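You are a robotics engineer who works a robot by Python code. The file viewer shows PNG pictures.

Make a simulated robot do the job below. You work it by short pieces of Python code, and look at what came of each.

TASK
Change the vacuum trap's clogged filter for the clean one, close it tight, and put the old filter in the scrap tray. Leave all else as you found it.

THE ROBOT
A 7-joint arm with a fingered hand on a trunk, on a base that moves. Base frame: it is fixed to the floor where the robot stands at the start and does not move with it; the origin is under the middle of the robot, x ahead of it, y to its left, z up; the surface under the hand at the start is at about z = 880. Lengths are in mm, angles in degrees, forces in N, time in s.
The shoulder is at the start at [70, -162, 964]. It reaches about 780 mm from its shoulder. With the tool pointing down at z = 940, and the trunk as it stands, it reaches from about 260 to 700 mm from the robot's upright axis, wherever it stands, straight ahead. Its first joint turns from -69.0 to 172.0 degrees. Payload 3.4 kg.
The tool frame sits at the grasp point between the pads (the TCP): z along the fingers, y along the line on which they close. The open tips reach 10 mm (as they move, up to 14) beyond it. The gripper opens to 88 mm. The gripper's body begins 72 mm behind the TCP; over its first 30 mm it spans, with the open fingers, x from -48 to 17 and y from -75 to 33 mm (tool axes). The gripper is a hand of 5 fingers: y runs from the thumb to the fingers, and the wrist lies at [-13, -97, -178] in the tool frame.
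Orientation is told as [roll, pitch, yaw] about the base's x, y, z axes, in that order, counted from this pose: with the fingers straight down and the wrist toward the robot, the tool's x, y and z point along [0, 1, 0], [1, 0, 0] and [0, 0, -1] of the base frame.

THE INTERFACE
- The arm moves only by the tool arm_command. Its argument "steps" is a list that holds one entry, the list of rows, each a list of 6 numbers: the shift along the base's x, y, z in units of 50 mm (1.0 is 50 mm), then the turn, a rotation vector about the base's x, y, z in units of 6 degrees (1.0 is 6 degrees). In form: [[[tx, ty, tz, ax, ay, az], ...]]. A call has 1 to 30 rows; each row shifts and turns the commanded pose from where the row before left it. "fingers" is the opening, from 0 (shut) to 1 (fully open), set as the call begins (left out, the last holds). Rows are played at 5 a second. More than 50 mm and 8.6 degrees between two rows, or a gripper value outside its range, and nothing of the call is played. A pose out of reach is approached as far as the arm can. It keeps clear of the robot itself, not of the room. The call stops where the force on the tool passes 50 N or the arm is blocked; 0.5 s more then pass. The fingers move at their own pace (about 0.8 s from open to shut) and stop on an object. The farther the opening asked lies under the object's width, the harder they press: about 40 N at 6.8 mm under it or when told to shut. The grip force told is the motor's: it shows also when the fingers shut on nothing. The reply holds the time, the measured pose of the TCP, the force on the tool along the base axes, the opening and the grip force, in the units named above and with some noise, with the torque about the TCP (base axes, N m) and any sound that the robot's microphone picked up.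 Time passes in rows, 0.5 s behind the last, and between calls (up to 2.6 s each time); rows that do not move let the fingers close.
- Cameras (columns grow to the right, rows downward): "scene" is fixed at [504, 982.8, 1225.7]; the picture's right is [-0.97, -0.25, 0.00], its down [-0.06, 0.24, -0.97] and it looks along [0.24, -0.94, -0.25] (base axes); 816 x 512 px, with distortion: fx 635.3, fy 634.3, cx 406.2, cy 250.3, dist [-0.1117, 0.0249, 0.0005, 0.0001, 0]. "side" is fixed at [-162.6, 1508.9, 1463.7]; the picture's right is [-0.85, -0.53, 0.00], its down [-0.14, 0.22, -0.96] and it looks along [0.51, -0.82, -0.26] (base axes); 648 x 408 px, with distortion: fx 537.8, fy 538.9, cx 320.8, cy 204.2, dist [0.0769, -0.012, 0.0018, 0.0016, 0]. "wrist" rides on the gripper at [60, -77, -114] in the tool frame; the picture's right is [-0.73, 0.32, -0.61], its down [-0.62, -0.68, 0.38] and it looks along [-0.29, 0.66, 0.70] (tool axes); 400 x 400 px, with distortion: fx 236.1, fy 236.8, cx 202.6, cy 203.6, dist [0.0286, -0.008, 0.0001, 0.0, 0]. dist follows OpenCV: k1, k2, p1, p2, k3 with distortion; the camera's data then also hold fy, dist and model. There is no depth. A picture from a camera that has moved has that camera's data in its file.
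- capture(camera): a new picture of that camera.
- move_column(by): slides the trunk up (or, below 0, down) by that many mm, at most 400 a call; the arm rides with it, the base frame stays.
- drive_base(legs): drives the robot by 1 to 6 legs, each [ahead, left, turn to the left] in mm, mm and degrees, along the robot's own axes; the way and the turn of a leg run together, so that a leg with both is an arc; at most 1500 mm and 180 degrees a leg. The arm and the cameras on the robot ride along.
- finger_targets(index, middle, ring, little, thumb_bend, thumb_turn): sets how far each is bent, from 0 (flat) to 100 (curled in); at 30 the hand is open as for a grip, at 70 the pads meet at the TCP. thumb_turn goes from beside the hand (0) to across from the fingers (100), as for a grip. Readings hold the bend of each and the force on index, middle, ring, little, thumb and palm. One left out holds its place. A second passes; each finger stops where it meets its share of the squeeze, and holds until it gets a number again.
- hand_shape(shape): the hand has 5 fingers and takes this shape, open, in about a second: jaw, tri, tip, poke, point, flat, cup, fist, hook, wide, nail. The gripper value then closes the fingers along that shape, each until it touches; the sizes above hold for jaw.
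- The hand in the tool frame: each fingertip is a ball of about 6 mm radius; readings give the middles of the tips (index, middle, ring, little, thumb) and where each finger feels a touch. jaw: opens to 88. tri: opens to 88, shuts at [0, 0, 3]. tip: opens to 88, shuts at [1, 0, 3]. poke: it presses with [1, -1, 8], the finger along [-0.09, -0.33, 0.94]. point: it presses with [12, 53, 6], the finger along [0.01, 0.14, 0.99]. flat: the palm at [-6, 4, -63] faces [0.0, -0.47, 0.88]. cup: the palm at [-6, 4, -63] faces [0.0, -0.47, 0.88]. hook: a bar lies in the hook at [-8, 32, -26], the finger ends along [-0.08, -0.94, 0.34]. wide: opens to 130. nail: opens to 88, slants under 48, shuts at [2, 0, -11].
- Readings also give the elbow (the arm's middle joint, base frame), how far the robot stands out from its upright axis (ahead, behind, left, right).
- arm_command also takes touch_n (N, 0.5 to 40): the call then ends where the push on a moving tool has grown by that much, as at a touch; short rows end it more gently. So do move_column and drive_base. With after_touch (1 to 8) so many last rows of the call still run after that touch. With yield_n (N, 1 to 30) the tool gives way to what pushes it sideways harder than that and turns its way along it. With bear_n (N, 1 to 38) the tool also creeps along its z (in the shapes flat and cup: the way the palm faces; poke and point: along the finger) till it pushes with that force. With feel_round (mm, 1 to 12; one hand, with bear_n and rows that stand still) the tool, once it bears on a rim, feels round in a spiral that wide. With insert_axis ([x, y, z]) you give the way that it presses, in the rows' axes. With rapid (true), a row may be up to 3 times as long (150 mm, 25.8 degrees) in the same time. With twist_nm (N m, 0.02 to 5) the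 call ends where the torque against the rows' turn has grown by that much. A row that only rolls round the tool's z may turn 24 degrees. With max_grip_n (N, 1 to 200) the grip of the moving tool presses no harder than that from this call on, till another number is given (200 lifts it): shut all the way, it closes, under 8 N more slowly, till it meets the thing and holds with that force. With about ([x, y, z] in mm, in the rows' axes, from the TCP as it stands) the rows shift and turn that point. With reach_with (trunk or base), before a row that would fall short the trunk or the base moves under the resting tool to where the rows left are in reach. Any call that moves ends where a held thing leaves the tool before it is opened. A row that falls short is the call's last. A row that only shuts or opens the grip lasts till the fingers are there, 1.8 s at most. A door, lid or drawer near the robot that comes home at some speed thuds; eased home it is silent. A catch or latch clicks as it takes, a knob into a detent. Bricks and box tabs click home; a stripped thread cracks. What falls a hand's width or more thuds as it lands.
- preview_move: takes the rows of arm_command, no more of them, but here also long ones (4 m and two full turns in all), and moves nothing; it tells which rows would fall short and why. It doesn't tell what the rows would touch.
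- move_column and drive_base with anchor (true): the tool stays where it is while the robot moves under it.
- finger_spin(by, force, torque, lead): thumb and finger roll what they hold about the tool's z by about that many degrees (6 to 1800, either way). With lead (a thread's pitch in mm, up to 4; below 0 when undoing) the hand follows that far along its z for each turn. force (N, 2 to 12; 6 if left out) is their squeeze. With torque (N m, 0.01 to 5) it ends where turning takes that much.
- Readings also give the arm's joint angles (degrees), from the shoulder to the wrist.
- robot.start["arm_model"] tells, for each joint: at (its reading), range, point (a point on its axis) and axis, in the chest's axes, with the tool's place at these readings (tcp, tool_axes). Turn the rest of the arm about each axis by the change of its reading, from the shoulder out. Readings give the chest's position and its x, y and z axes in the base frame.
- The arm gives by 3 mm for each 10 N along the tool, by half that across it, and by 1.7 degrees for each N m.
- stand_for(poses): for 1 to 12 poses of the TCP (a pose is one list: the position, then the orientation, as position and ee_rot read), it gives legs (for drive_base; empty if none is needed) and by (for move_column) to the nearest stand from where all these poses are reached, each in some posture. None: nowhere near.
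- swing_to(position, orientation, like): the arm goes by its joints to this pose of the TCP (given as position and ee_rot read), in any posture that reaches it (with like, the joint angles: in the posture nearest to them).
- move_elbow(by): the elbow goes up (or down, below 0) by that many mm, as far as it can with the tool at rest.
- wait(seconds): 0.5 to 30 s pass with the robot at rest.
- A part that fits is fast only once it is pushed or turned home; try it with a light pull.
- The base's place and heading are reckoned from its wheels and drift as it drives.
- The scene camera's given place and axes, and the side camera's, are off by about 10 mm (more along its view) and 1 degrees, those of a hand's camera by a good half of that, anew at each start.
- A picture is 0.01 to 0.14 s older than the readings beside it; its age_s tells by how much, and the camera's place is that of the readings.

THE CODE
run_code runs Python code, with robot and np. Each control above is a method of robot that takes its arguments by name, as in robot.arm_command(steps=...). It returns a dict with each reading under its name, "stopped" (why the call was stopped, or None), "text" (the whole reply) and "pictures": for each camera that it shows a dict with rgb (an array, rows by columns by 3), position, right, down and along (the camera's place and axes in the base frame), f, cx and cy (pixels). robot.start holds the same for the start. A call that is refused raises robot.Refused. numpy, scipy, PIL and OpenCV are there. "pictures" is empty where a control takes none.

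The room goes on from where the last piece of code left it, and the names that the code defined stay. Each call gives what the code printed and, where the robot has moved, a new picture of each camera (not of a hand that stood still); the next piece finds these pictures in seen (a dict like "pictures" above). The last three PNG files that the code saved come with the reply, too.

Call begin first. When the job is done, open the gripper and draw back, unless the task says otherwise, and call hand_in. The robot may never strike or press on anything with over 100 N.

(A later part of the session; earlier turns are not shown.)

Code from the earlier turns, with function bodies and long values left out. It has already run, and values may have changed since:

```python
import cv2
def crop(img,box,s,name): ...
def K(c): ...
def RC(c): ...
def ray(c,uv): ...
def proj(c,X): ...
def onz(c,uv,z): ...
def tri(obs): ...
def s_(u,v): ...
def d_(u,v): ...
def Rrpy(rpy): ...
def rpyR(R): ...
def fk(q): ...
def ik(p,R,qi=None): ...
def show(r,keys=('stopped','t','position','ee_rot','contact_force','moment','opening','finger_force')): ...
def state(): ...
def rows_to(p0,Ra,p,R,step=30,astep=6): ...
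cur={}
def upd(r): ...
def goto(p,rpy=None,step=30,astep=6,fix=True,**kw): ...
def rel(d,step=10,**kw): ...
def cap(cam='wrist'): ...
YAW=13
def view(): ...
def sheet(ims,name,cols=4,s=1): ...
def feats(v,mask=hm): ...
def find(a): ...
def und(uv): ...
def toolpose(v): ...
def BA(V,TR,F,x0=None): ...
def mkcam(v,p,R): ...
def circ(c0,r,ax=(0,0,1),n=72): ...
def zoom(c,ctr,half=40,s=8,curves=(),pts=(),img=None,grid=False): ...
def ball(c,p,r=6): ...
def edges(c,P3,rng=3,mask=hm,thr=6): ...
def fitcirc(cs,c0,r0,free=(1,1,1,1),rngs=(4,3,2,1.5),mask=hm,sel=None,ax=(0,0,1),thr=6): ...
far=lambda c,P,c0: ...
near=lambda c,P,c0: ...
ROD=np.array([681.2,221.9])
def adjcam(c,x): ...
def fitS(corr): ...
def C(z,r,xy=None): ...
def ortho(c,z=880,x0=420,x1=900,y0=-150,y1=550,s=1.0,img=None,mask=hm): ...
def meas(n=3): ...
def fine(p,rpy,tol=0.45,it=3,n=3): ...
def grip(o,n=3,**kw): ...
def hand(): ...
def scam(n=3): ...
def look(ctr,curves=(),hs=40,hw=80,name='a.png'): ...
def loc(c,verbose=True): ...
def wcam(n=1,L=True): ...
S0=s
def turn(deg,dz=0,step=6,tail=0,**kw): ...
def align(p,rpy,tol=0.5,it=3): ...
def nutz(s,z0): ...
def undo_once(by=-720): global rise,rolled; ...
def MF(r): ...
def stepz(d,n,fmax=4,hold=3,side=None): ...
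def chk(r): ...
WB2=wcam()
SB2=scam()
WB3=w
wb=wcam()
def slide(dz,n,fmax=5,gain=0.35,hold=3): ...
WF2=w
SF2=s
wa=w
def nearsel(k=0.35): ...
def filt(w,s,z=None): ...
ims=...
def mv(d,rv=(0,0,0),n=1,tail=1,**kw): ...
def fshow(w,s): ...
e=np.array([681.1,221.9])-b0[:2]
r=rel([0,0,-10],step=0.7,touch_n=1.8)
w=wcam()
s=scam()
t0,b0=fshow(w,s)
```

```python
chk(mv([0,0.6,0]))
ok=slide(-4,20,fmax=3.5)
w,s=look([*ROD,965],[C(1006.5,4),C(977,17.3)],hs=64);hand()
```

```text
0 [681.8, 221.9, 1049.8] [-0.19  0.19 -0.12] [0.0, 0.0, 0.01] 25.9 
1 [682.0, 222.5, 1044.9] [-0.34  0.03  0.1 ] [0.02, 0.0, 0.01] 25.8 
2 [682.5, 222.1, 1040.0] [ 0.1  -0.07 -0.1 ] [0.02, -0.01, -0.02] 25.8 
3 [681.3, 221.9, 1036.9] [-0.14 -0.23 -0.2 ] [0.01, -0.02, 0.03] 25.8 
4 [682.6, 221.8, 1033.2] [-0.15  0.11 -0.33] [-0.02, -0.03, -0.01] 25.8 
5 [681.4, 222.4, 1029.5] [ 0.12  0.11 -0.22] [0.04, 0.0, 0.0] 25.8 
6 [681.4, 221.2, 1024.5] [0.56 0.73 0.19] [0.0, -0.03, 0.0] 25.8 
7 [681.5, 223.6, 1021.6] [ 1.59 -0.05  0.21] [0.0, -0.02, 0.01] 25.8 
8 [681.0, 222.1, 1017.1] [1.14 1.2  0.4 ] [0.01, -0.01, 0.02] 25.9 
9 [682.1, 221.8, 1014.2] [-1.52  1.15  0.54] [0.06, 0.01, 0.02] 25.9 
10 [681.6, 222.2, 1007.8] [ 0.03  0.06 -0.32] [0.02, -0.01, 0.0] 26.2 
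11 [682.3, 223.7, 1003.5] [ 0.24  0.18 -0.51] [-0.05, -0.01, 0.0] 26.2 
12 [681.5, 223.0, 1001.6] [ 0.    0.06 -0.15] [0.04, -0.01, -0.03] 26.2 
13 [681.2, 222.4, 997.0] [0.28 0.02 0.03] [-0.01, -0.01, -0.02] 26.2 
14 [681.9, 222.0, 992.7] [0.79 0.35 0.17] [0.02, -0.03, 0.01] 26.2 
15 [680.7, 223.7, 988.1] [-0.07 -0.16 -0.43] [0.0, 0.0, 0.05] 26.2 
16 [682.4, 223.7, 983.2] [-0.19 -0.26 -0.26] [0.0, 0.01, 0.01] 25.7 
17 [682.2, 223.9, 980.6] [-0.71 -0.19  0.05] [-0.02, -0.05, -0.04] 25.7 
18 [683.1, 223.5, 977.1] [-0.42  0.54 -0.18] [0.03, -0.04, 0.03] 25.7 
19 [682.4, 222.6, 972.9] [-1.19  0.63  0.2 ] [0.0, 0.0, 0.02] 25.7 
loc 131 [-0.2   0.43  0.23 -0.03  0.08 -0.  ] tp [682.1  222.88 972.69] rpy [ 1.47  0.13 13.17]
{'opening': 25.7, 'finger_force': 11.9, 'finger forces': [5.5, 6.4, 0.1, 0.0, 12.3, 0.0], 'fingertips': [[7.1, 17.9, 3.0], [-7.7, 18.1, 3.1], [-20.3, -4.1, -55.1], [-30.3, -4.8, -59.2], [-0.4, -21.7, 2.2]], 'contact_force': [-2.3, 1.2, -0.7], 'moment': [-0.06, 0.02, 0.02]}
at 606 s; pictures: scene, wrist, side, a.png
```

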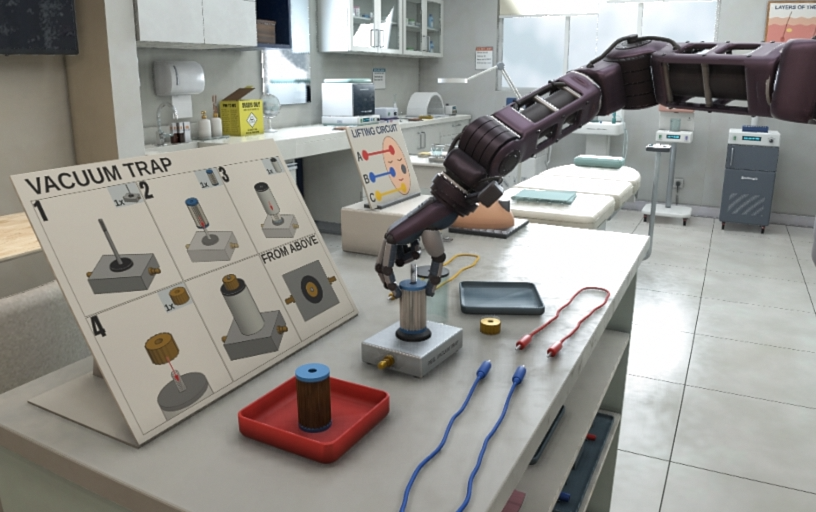

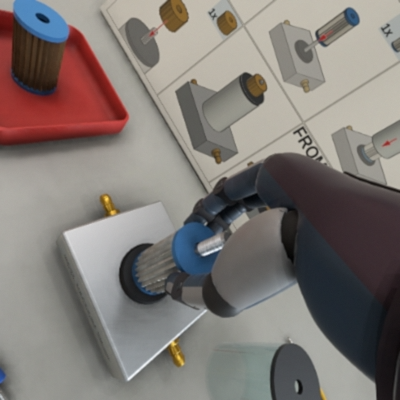

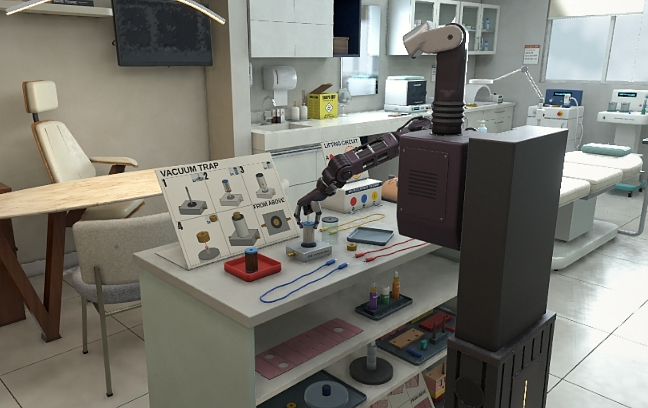

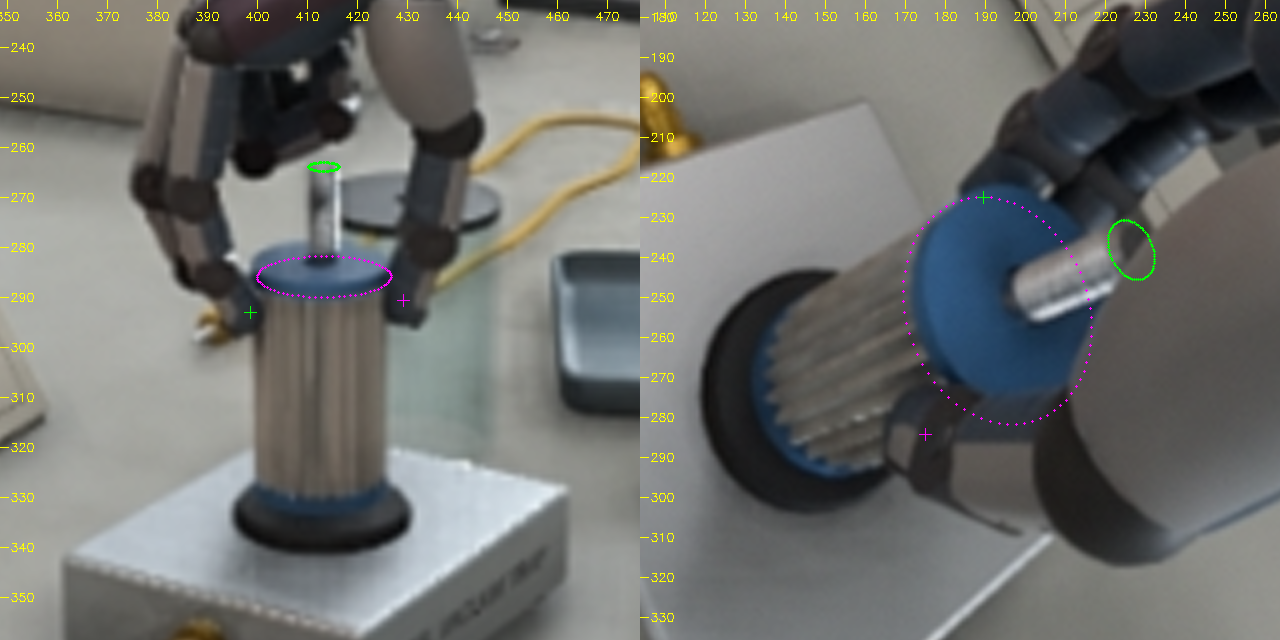

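```python
chk(mv([-0.6,0.2,0]))
r=rel([0,0,-8],step=0.8,touch_n=3.5);show(r);meas(1);print(cur['F'])
grip(56/88,5);hand()
chk(rel([0,0,30],step=6,touch_n=4))
chk(goto([*ROD,1040],[0,0,YAW],fix=False,step=10))
w,s=look([*ROD,965],[C(1006.5,4),C(977,17.3)],hs=64)
print(fitcirc([w],[*ROD,977],17.3,free=(1,1,0,1)))
```

```text
{'stopped': "stopped in row 10: the force on the tool changed by as much as was asked; the commanded pose now lies on the row's line, as far along as the tool got", 't': 608.9, 'position': [680.3, 224.1, 968.9], 'ee_rot': [1.5, 0.1, 13.2], 'contact_force': [-0.1, 0.8, 0.2], 'moment': [0.0, 0.01, -0.01], 'opening': 25.7, 'finger_force': 11.9}
[-0.5  0.7  1.4]
{'opening': 56.9, 'finger_force': 0.0, 'finger forces': [0.1, 0.1, 0.1, 0.0, 0.0, 0.0], 'fingertips': [[7.0, 33.2, 2.9], [-7.6, 34.5, 2.8], [-21.6, -5.8, -47.1], [-29.6, -6.7, -52.2], [0.6, -34.6, 3.1]], 'contact_force': [0.2, -0.1, -0.6], 'moment': [-0.03, 0.02, -0.03]}
loc 198 [-0.08  0.94 -0.45 -0.05  0.03  0.03] tp [ 681.93  222.45 1040.24] rpy [ 0.13 -0.01 13.19]
(array([680.94, 221.69, 977.  ,  17.32]), 0.02, 60)
at 615 s; pictures: scene, wrist, side, a.png
```

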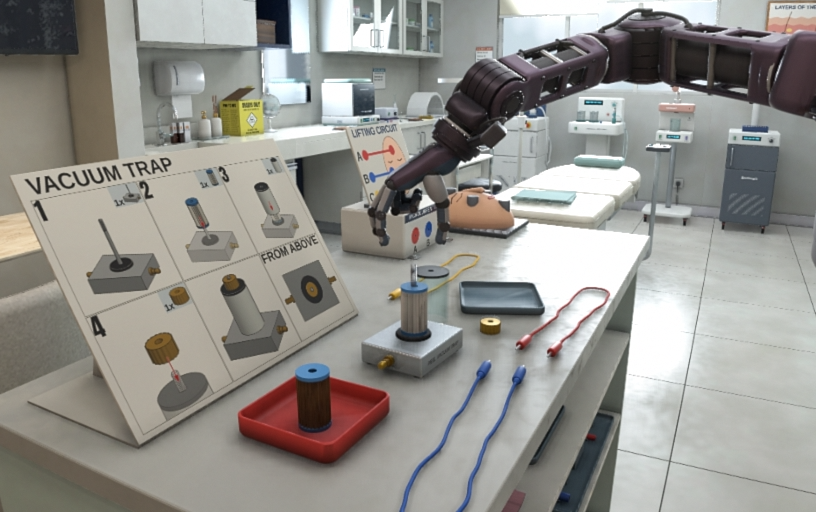

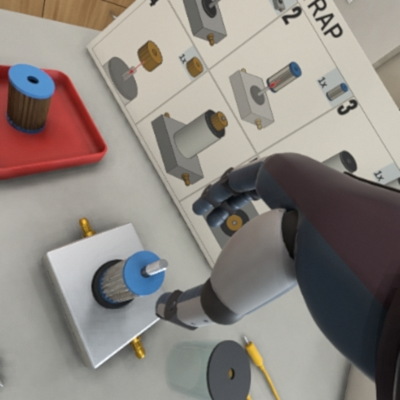

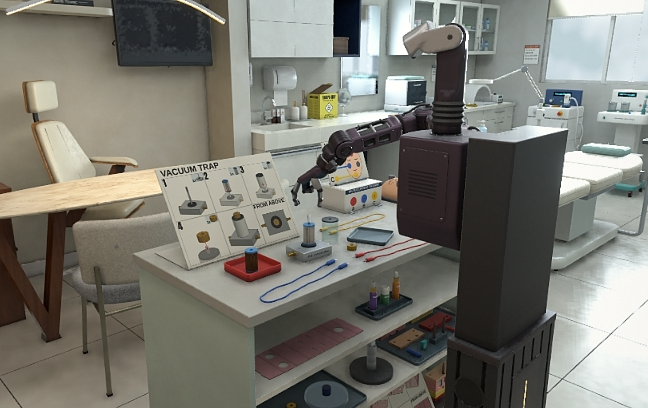

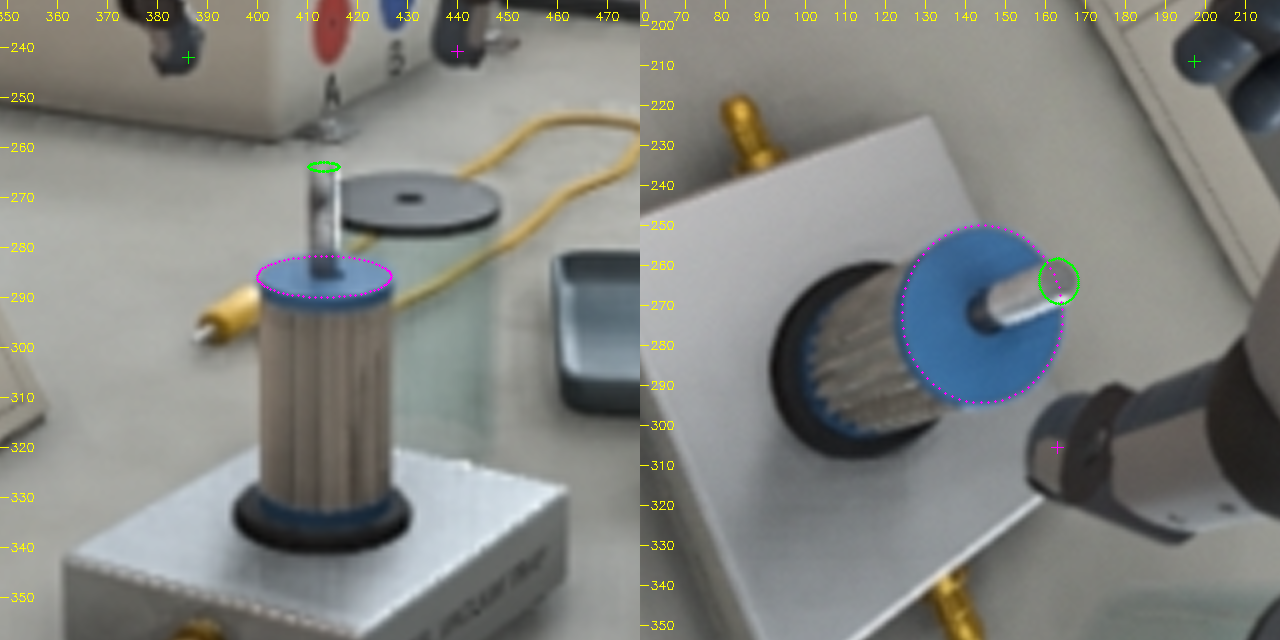

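```python
w1=w
chk(goto([684,91,1040],[0,0,YAW],fix=False,fingers=78/88))
chk(goto([684,91,985],[0,0,YAW],fix=False,step=10));w2=wcam()
fb=fitcirc([w1,w2,wb,wa],[684,91,959.5],4.6,rngs=(3,2,1.5),mask=None);print(fb)
print(fitcirc([w2],[684,91,959.5],27,free=(1,1,0,1),sel=far))
BOWLP=fb[0][:2];zb=fb[0][2]
chk(rel(np.array([*BOWLP,945.3])-w2['tp'],step=5,touch_n=3))
w=align([*BOWLP,945.3],[0,0,YAW],it=1)
w,s=look([*BOWLP,940],[C(zb,27,BOWLP),C(zb,4.6,BOWLP),C(880,27,BOWLP)],hs=64);hand()
```

```text
loc 72 [-0.04  0.75 -0.1   0.01  0.01 -0.01] tp [685.5   90.36 984.08] rpy [-0.21  0.08 12.68]
(array([683.69,  91.57, 958.63,   3.7 ]), 0.3, 230)
(array([683.81,  91.44, 959.5 ,  27.  ]), 0.0, 22)
loc 57 [-0.25  0.71 -0.38 -0.02  0.    0.01] tp [683.02  91.18 947.45] rpy [-0.22  0.08 12.7 ]
loc 56 [-0.73  0.57 -0.53 -0.05  0.04  0.02] tp [683.26  91.98 945.72] rpy [ 0.37 -0.38 13.2 ]
loc 63 [-0.75  0.51 -0.53 -0.09  0.02  0.03] tp [683.23  91.91 945.82] rpy [ 0.32 -0.4  13.21]
{'opening': 78.6, 'finger_force': 0.0, 'finger forces': [0.0, 0.0, 0.0, 0.0, 0.1, 0.0], 'fingertips': [[7.4, 44.7, 3.6], [-6.8, 44.5, 2.9], [-20.7, -6.0, -45.5], [-29.6, -6.7, -52.2], [0.0, -46.1, 2.8]], 'contact_force': [-0.5, -0.6, 0.7], 'moment': [0.01, 0.0, 0.04]}
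at 623 s; pictures: scene, wrist, side, a.png
```

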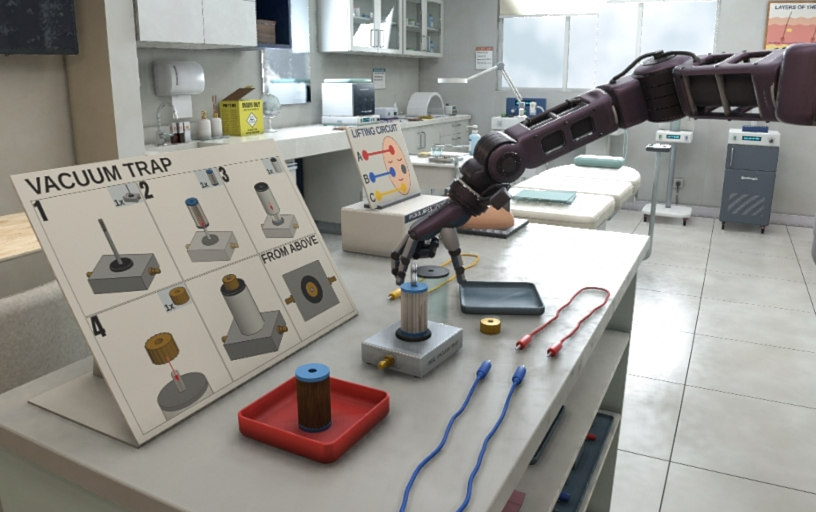

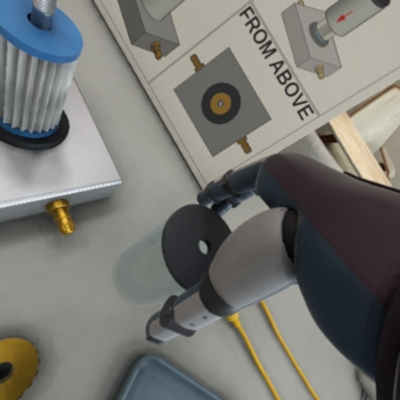

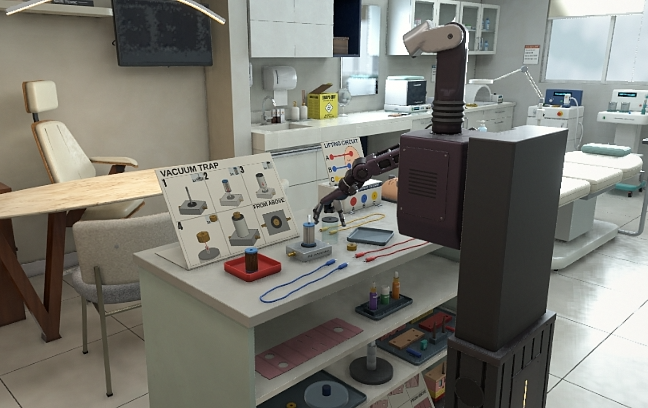

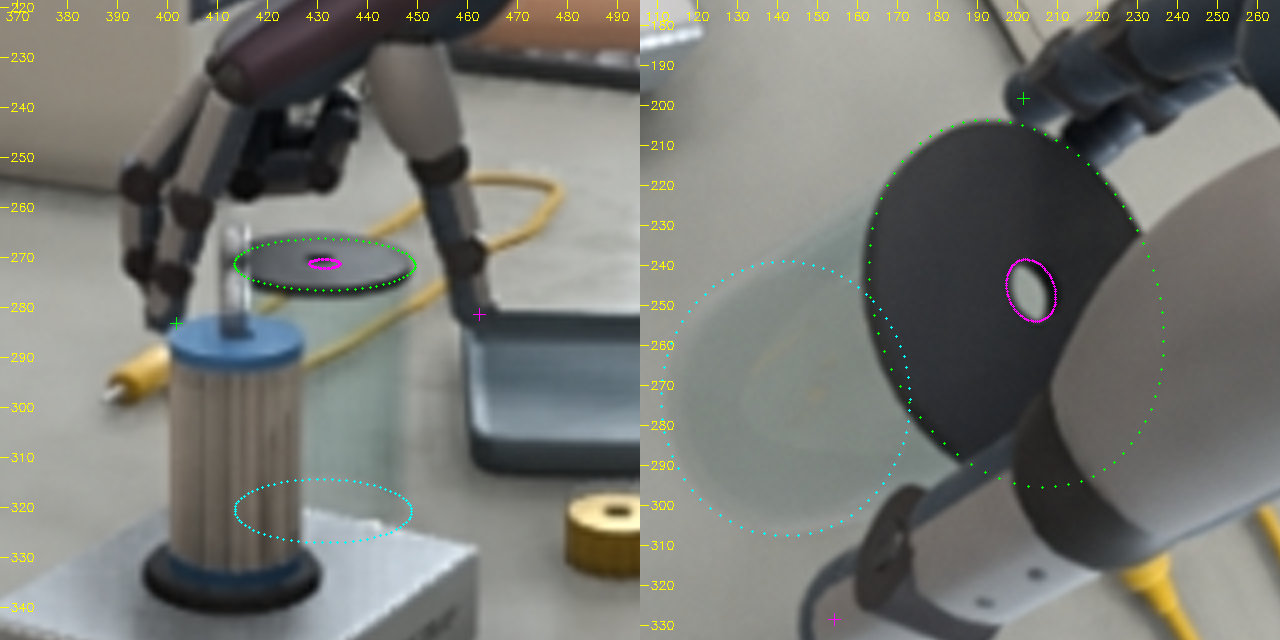

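```python
chk(mv([0.7,-0.2,-0.5],[-0.3,0.4,0]))
r=grip(0,9,max_grip_n=5);hand()
r=grip(0,5,max_grip_n=12);hand()
chk(rel([0,0,12],step=3));hand()
chk(goto([*BOWLP,1095],[0,0,YAW],fix=False,step=12))
chk(goto([*ROD,1095],[0,0,YAW],fix=False,step=12))
w=align([*ROD,1090],[0,0,YAW],it=1)
w,s=look([*ROD,1050],[C(1006.5,4),C(977,17.3)],hs=64);hand()
def lidfit(w):
    z=w['tp'][2]+14.5
    a=fitcirc([w],[*w['tp'][:2],z],27,free=(1,1,0,0),rngs=(6,4,2,1.5),mask=hmb);return a
hmb=np.zeros((400,400),np.uint8);cv2.fillPoly(hmb,[np.array([(100,190),(196,190),(196,230),(180,280),(100,280)])],255)
print(lidfit(w),lidfit(WB3),w['tp'],WB3['tp'])
sheet([zoom(x,(170,255),80,4,grid=True) for x in (WB3,w)],'b.png',2)
```

```text
{'opening': 48.4, 'finger_force': 5.1, 'finger forces': [2.1, 2.8, 0.0, 0.0, 4.5, 0.0], 'fingertips': [[6.8, 30.0, 3.8], [-7.9, 29.9, 2.5], [-20.8, -6.0, -52.7], [-30.0, -6.6, -58.5], [-0.1, -30.8, 2.4]], 'contact_force': [0.1, 0.0, -0.2], 'moment': [0.01, 0.0, 0.0]}
{'opening': 45.8, 'finger_force': 11.5, 'finger forces': [5.7, 5.7, 0.0, 0.0, 11.2, 0.1], 'fingertips': [[8.0, 30.2, 3.2], [-8.0, 28.8, 3.1], [-21.2, -4.1, -53.7], [-31.4, -3.4, -58.9], [0.1, -29.9, 2.7]], 'contact_force': [-0.4, 0.3, 0.3], 'moment': [-0.02, -0.03, 0.01]}
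{'opening': 45.8, 'finger_force': 11.9, 'finger forces': [5.9, 5.7, 0.1, 0.0, 11.2, 0.0], 'fingertips': [[8.0, 30.2, 3.2], [-8.0, 28.8, 3.1], [-21.2, -4.1, -53.7], [-31.4, -3.4, -58.9], [0.1, -29.9, 2.7]], 'contact_force': [0.6, -0.7, -0.9], 'moment': [0.0, -0.01, -0.01]}
loc 244 [-0.5  -0.24  0.15 -0.09  0.    0.03] tp [ 681.64  221.39 1095.17] rpy [-0.1   0.1  13.17]
loc 246 [-0.23  0.43  0.19 -0.06 -0.05 -0.01] tp [ 680.91  222.19 1090.75] rpy [-0.04  0.14 12.63]
loc 254 [-0.21  0.2   0.03 -0.06 -0.03  0.02] tp [ 680.94  221.95 1090.7 ] rpy [-0.04  0.1  12.66]
{'opening': 46.0, 'finger_force': 12.0, 'finger forces': [6.0, 6.1, 0.1, 0.0, 11.7, 0.1], 'fingertips': [[8.0, 30.2, 3.2], [-8.0, 28.8, 3.1], [-20.8, -4.2, -55.0], [-31.4, -3.4, -58.9], [-0.2, -29.9, 3.0]], 'contact_force': [-0.8, 0.0, -1.0], 'moment': [0.0, 0.03, -0.03]}
(array([ 680.21,  222.99, 1105.2 ,   27.  ]), 0.3, 25) (array([ 678.32,  223.17, 1104.74,   27.  ]), 0.18, 26) [ 680.94  221.95 1090.7 ] [ 680.25  222.37 1090.24]
at 636 s; pictures: scene, wrist, side, a.png, b.png
```

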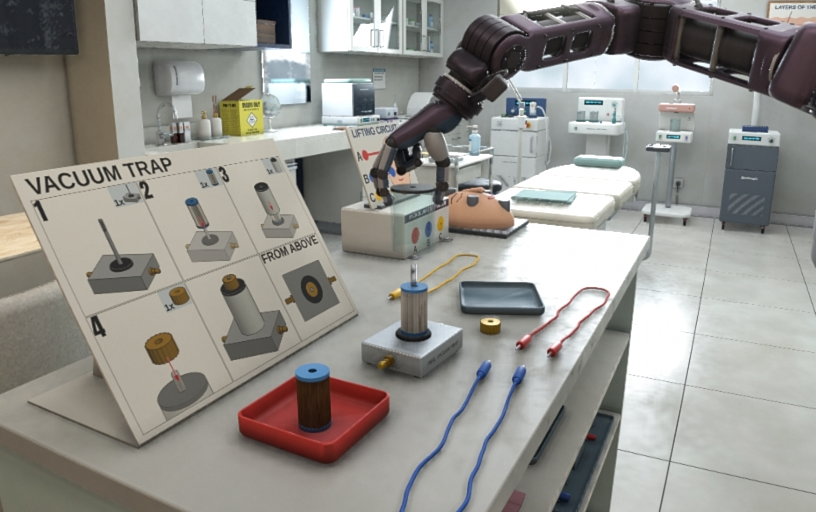

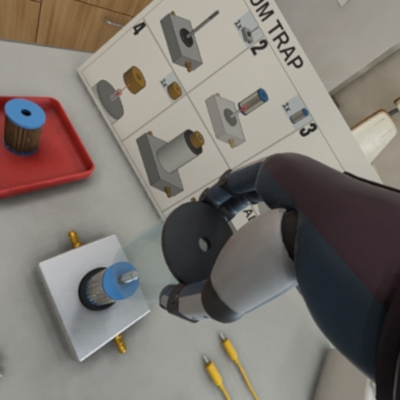

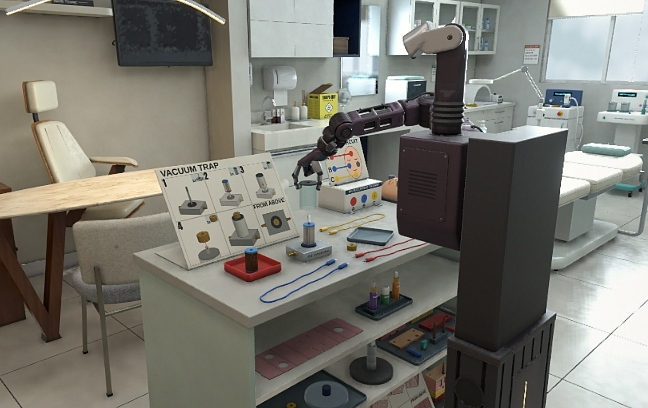

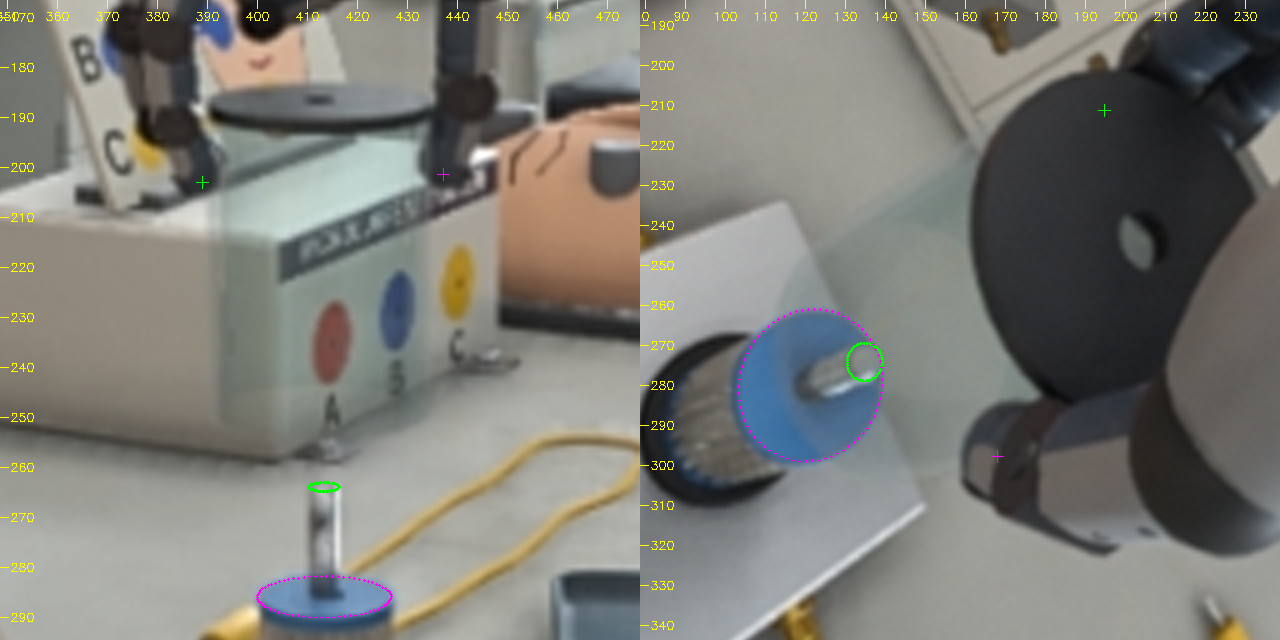

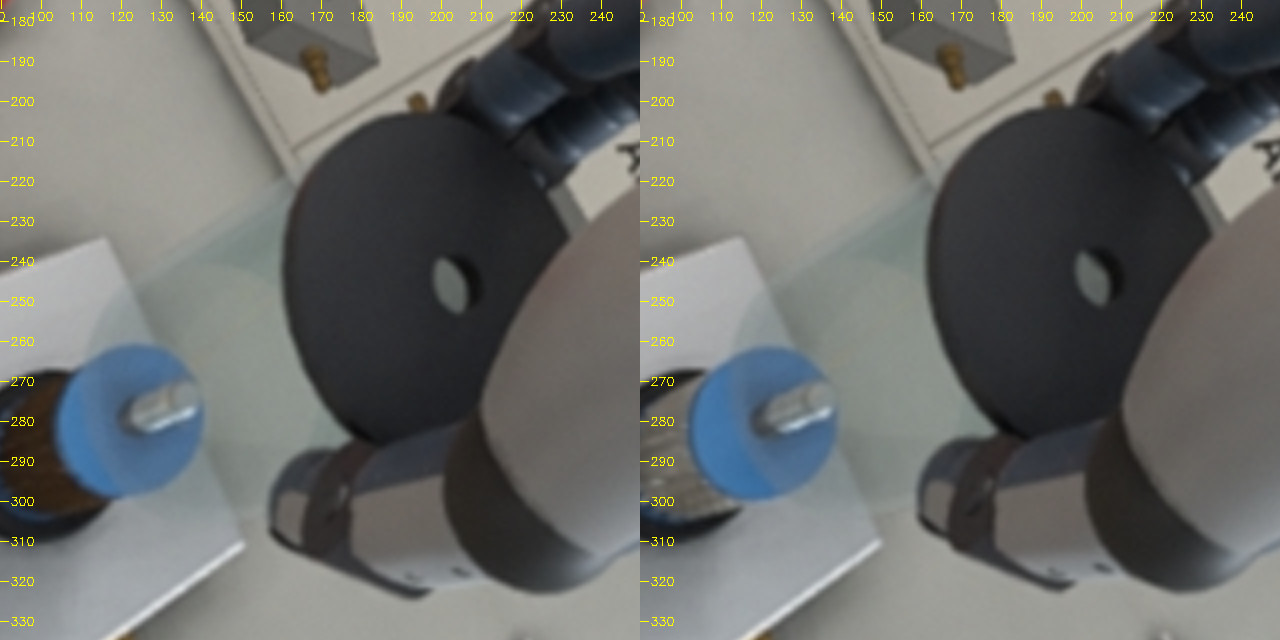

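```python
chk(rel(np.array([680.8,222,1045])-w['tp'],step=5,touch_n=2.5));w=wcam()
chk(rel(np.array([680.8,222,997.6])-w['tp'],step=4,touch_n=2.5))
w=align([680.8,222,997.6],[0,0,YAW],it=2,tol=0.4);s=scam()
print(lidfit(w),lidfit(WB2),w['tp'],WB2['tp'])
sheet([zoom(x,(413,268),32,10,grid=True) for x in (SB2,s)]+[zoom(x,(200,246),32,10,[C(1006.5,4)[::3]],grid=True) for x in (WB2,w)],'b.png',2)
```

```text
loc 211 [-0.18  0.72 -1.12  0.02  0.03  0.04] tp [ 679.88  221.99 1045.07] rpy [ 0.01  0.14 12.71]
loc 137 [-0.3   0.77 -0.11 -0.04  0.07  0.06] tp [680.94 220.95 997.63] rpy [-0.    0.14 12.67]
loc 153 [-0.22  0.41  0.19 -0.02  0.06  0.06] tp [680.35 223.01 997.29] rpy [ 0.1  -0.28 13.19]
loc 148 [ 0.17  0.28  0.37 -0.02  0.05  0.  ] tp [681.31 222.15 997.62] rpy [ 0.18  0.27 12.69]
(array([ 680.64,  223.24, 1012.12,   27.  ]), 0.26, 26) (array([ 680.14,  222.59, 1012.13,   27.  ]), 0.25, 25) [681.31 222.15 997.62] [682.64 221.96 997.63]
at 645 s; pictures: scene, wrist, side, b.png
```

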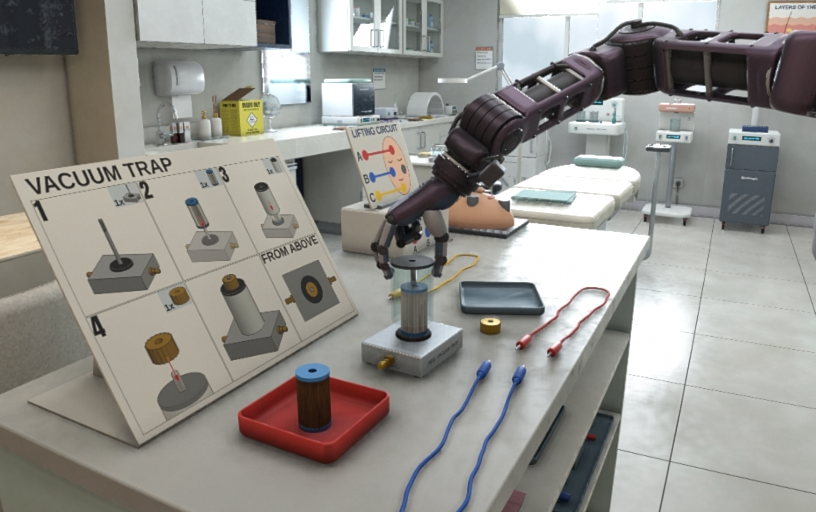

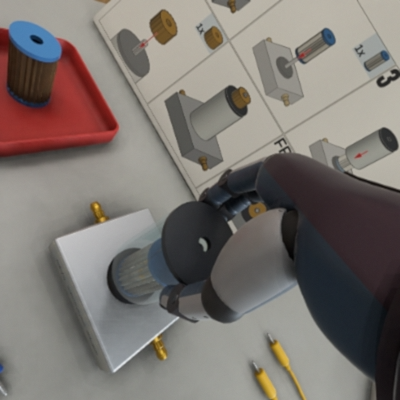

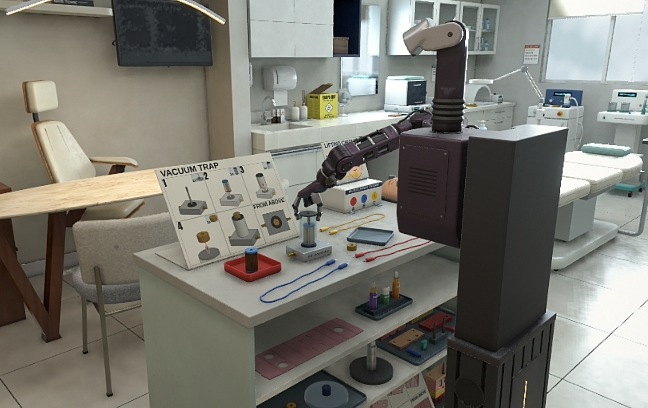

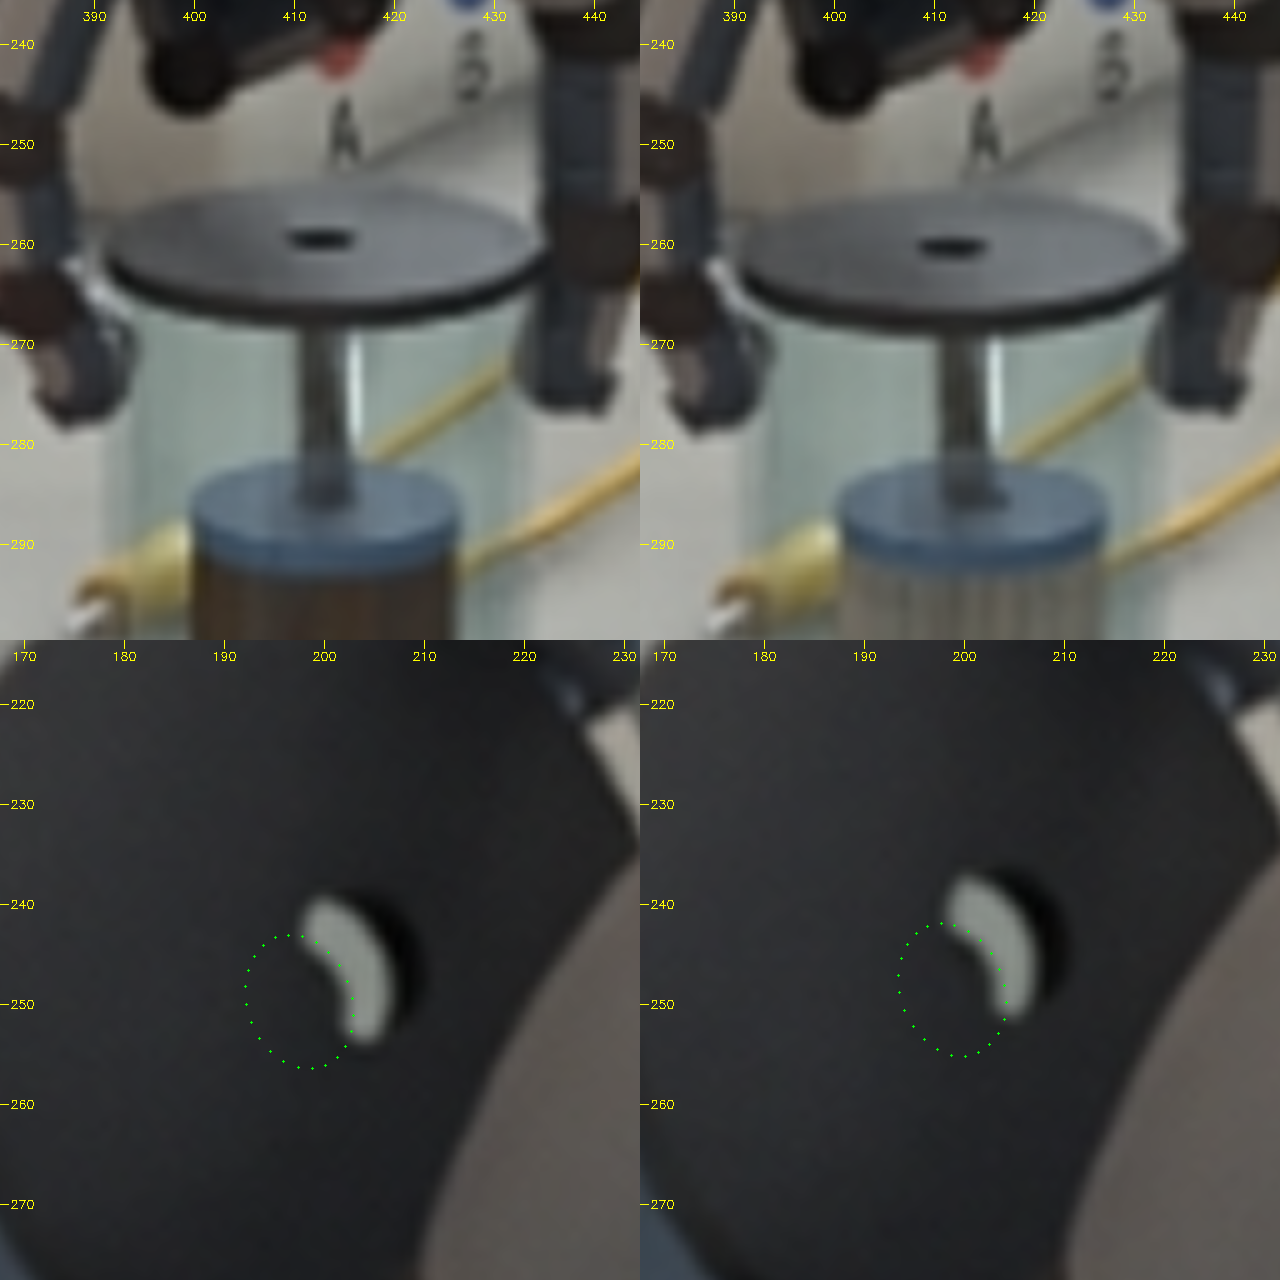

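```python
h0,_=tri([(SB2,(412.7,259.6)),(WB2,(203.9,246.4))]);h1,e_=tri([(s,(411.8,260.3)),(w,(204.6,244.2))]);print(h0,h1,e_)
e=np.array([681.2,221.9])-h1[:2];print(e)
chk(mv([*np.clip(e,-1.6,1.6),0]))
r=rel([0,0,-8],step=0.7,touch_n=1.8);show(r)
w=wcam();s=scam();print(cur['F'])
sheet([zoom(s,(413,300),53,6,grid=True),zoom(w,(190,250),53,6,[C(1006.5,4)[::3]],grid=True)],'b.png',2)
```

```text
[ 681.95  221.94 1012.18] [ 683.01  222.2  1011.2 ] [array([0.1, 0.1]), array([ 0.1, -0.1])]
[-1.81 -0.3 ]
{'stopped': None, 't': 648.7, 'position': [680.1, 222.1, 988.7], 'ee_rot': [0.2, 0.2, 12.8], 'contact_force': [0.0, 0.3, -0.3], 'moment': [-0.01, -0.02, -0.01], 'opening': 46.1, 'finger_force': 12.9}
loc 132 [ 0.6   0.24 -0.04  0.01  0.01 -0.02] tp [680.26 221.71 988.49] rpy [ 0.19  0.25 12.72]
[ 0.9  0.7 -0.5]
at 649 s; pictures: scene, wrist, side, b.png
```

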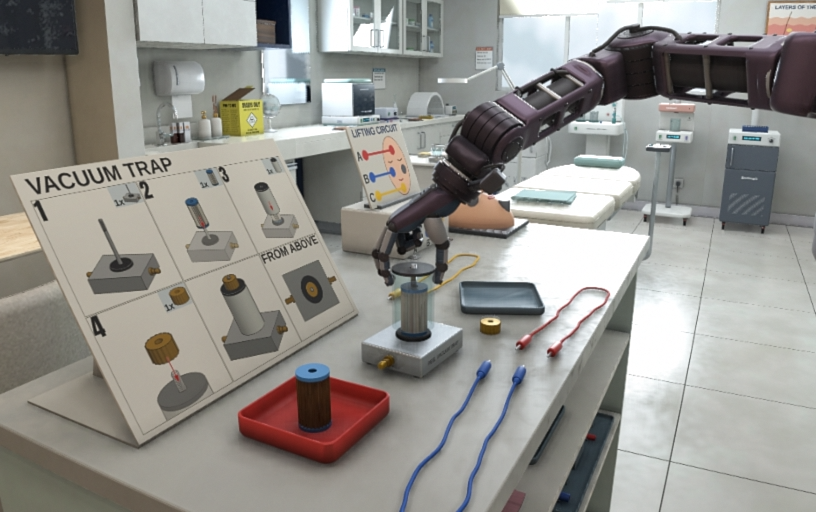

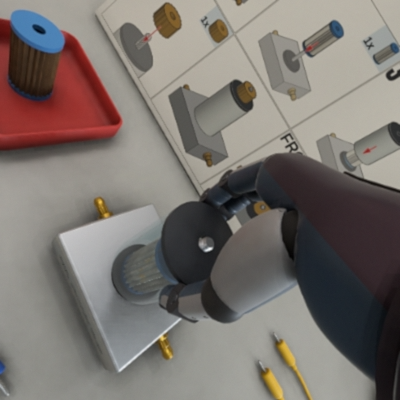

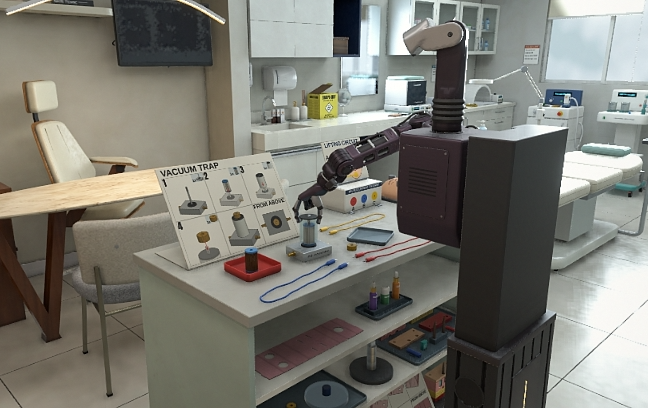

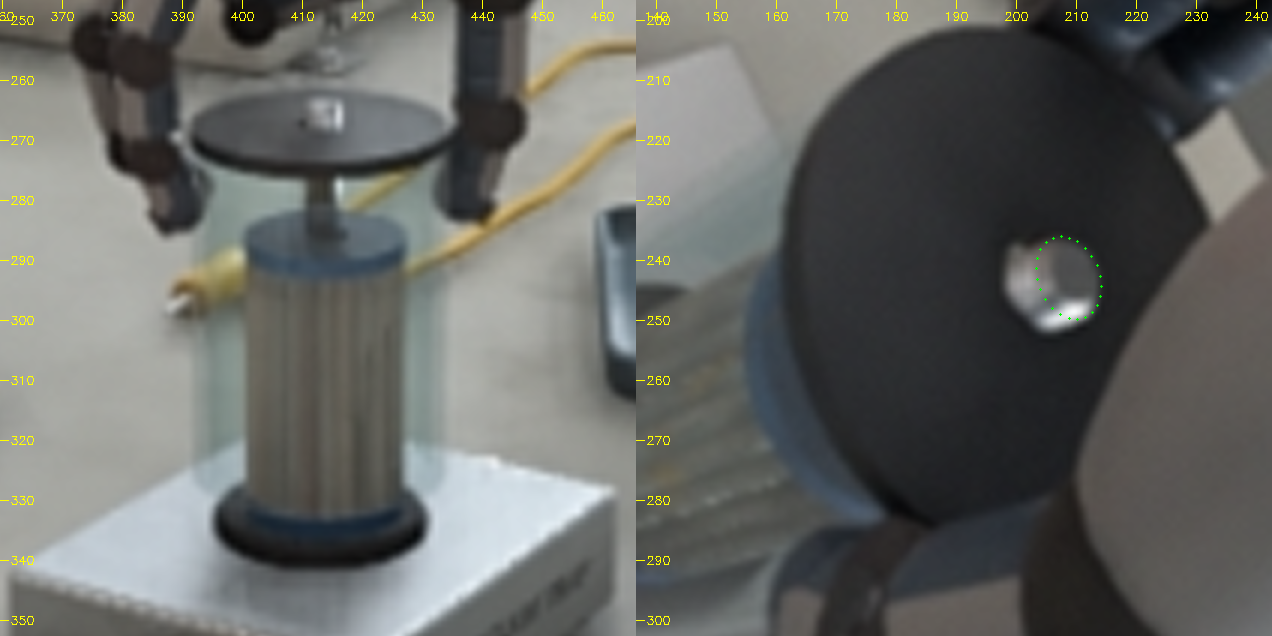

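```python
chk(mv([0.3,0.2,0]))
r=rel([0,0,-17],step=0.8,touch_n=3);show(r)
w,s=look([*ROD,955],[C(1006.5,4),C(988.5,27),C(909,27)],hs=64);print(cur['F'])
sheet([zoom(x,(413,305),53,6,grid=True) for x in (S0,s)],'b.png',2)
```

```text
{'stopped': "stopped in row 21: the force on the tool changed by as much as was asked; the commanded pose now lies on the row's line, as far along as the tool got", 't': 654.4, 'position': [680.9, 220.6, 974.7], 'ee_rot': [0.2, 0.2, 12.8], 'contact_force': [0.3, 1.0, -0.9], 'moment': [-0.01, -0.01, -0.01], 'opening': 45.5, 'finger_force': 12.3}
loc 132 [-0.8   0.95  0.81 -0.06  0.01 -0.  ] tp [680.41 221.33 975.02] rpy [ 0.16  0.24 12.71]
[0.6 0.1 0.5]
at 655 s; pictures: scene, wrist, side, a.png, b.png
```

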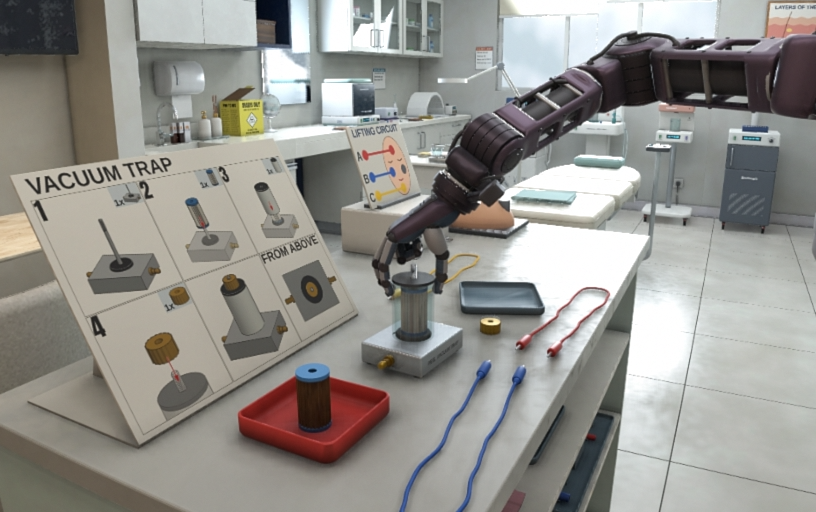

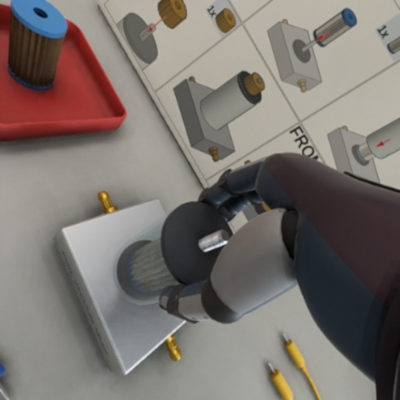

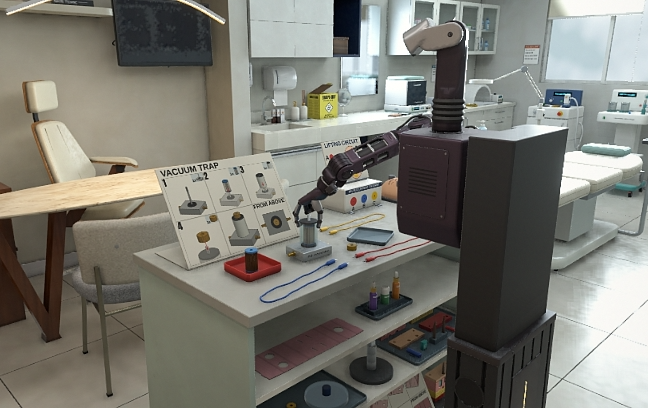

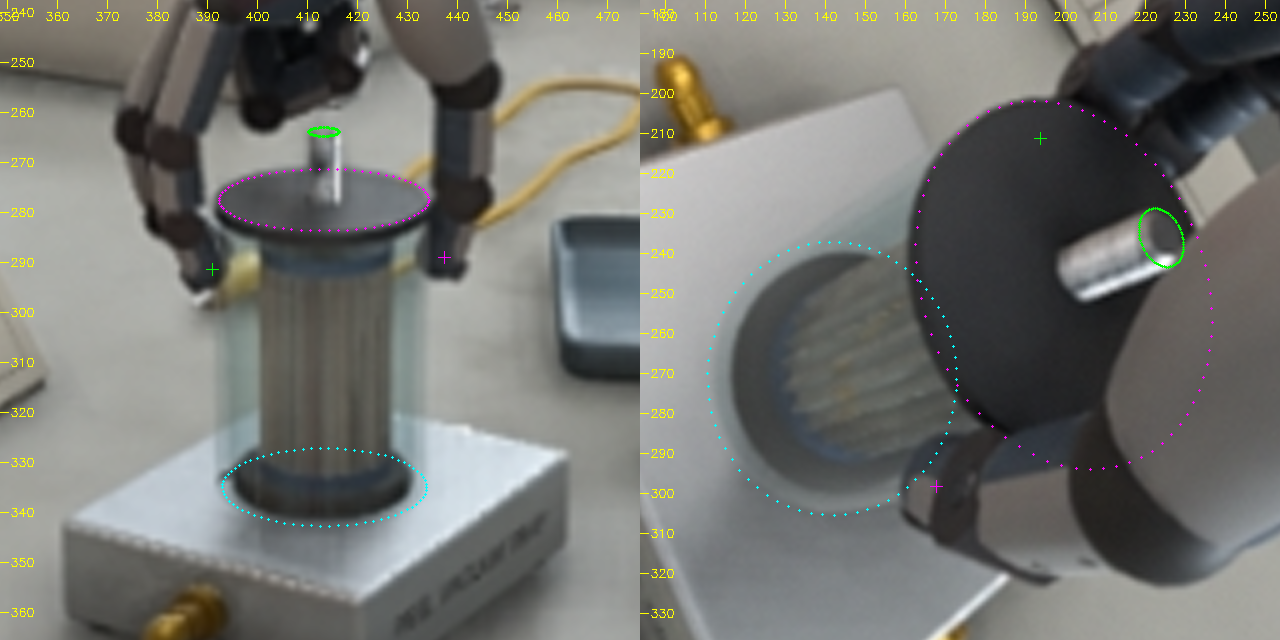

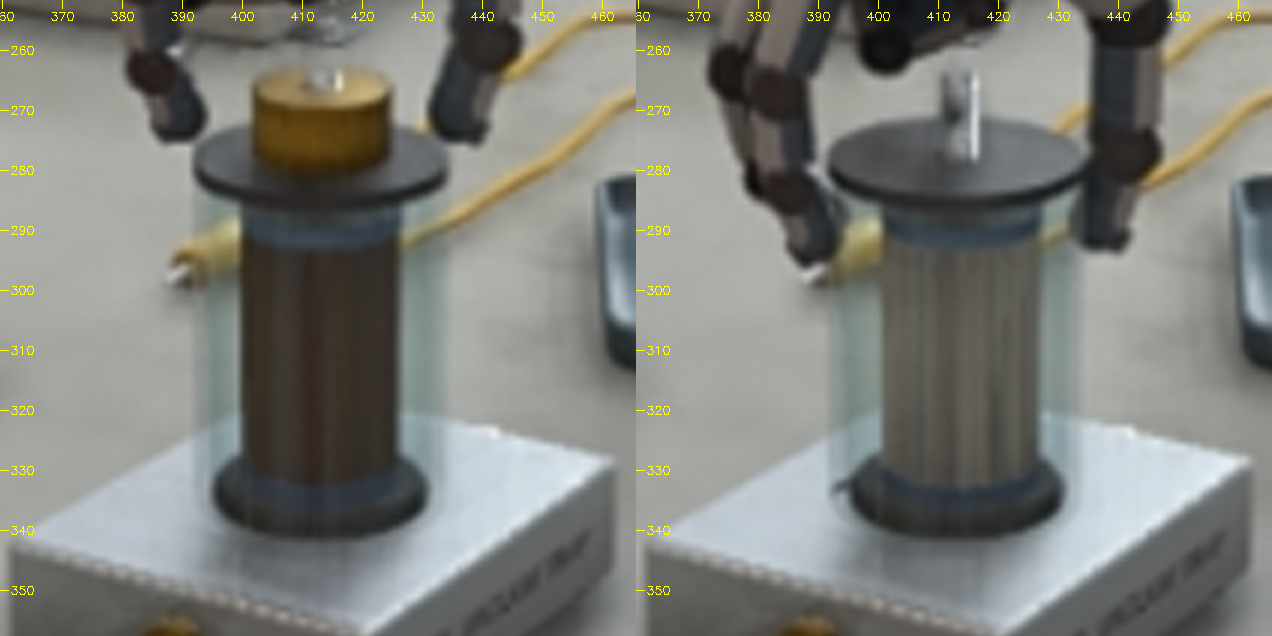

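```python
grip(78/88,5)
chk(rel([0,0,30],step=6,touch_n=4))
chk(goto([*ROD,1040],[0,0,YAW],fix=False,step=10))
w=wcam();s=scam();print(fitcirc([w],[*ROD,988.5],27,free=(1,1,0,1)))
sheet([zoom(x,(413,305),53,6,grid=True) for x in (S0,s)],'b.png',2)
NUTP=np.array([592.8,113.4])
chk(goto([*NUTP,1040],[0,0,YAW],fix=False,fingers=48/88))
chk(goto([*NUTP,925],[0,0,YAW],fix=False,step=15));w=wcam()
fn=fitcirc([w],[*NUTP,896],14.2,free=(1,1,0,1));print(fn)
chk(goto([*fn[0][:2],900],[0,0,YAW],fix=False,step=5,touch_n=3))
w,s=look([*NUTP,895],[C(880,15,fn[0][:2]),C(896,14.5,fn[0][:2])]);hand()
print(fitcirc([w],[*NUTP,896],14.2,free=(1,1,0,1)))
```

```text
loc 202 [ 0.3   0.22  0.12 -0.03  0.01  0.02] tp [ 680.64  220.91 1038.5 ] rpy [-0.26 -0.24 13.15]
(array([681.04, 222.1 , 988.5 ,  27.46]), 0.23, 59)
loc 47 [-0.39  0.91  0.21 -0.06 -0.02  0.1 ] tp [592.67 113.46 923.27] rpy [ 0.12  0.08 13.04]
(array([592.84, 113.48, 896.  ,  14.3 ]), 0.26, 67)
loc 21 [-0.54  0.66  0.18 -0.04 -0.05  0.09] tp [594.33 114.49 899.14] rpy [ 0.11  0.06 13.01]
{'opening': 49.1, 'finger_force': 0.0, 'finger forces': [0.0, 0.1, 0.0, 0.1, 0.0, 0.0], 'fingertips': [[6.7, 30.2, 4.3], [-8.3, 29.3, 3.4], [-21.2, -6.4, -46.3], [-30.1, -6.7, -52.1], [0.3, -31.4, 2.7]], 'contact_force': [0.4, 0.5, 0.8], 'moment': [0.02, 0.04, 0.02]}
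(array([593.04, 113.73, 896.  ,  14.24]), 0.22, 48)
at 666 s; pictures: scene, wrist, side, b.png, a.png
```

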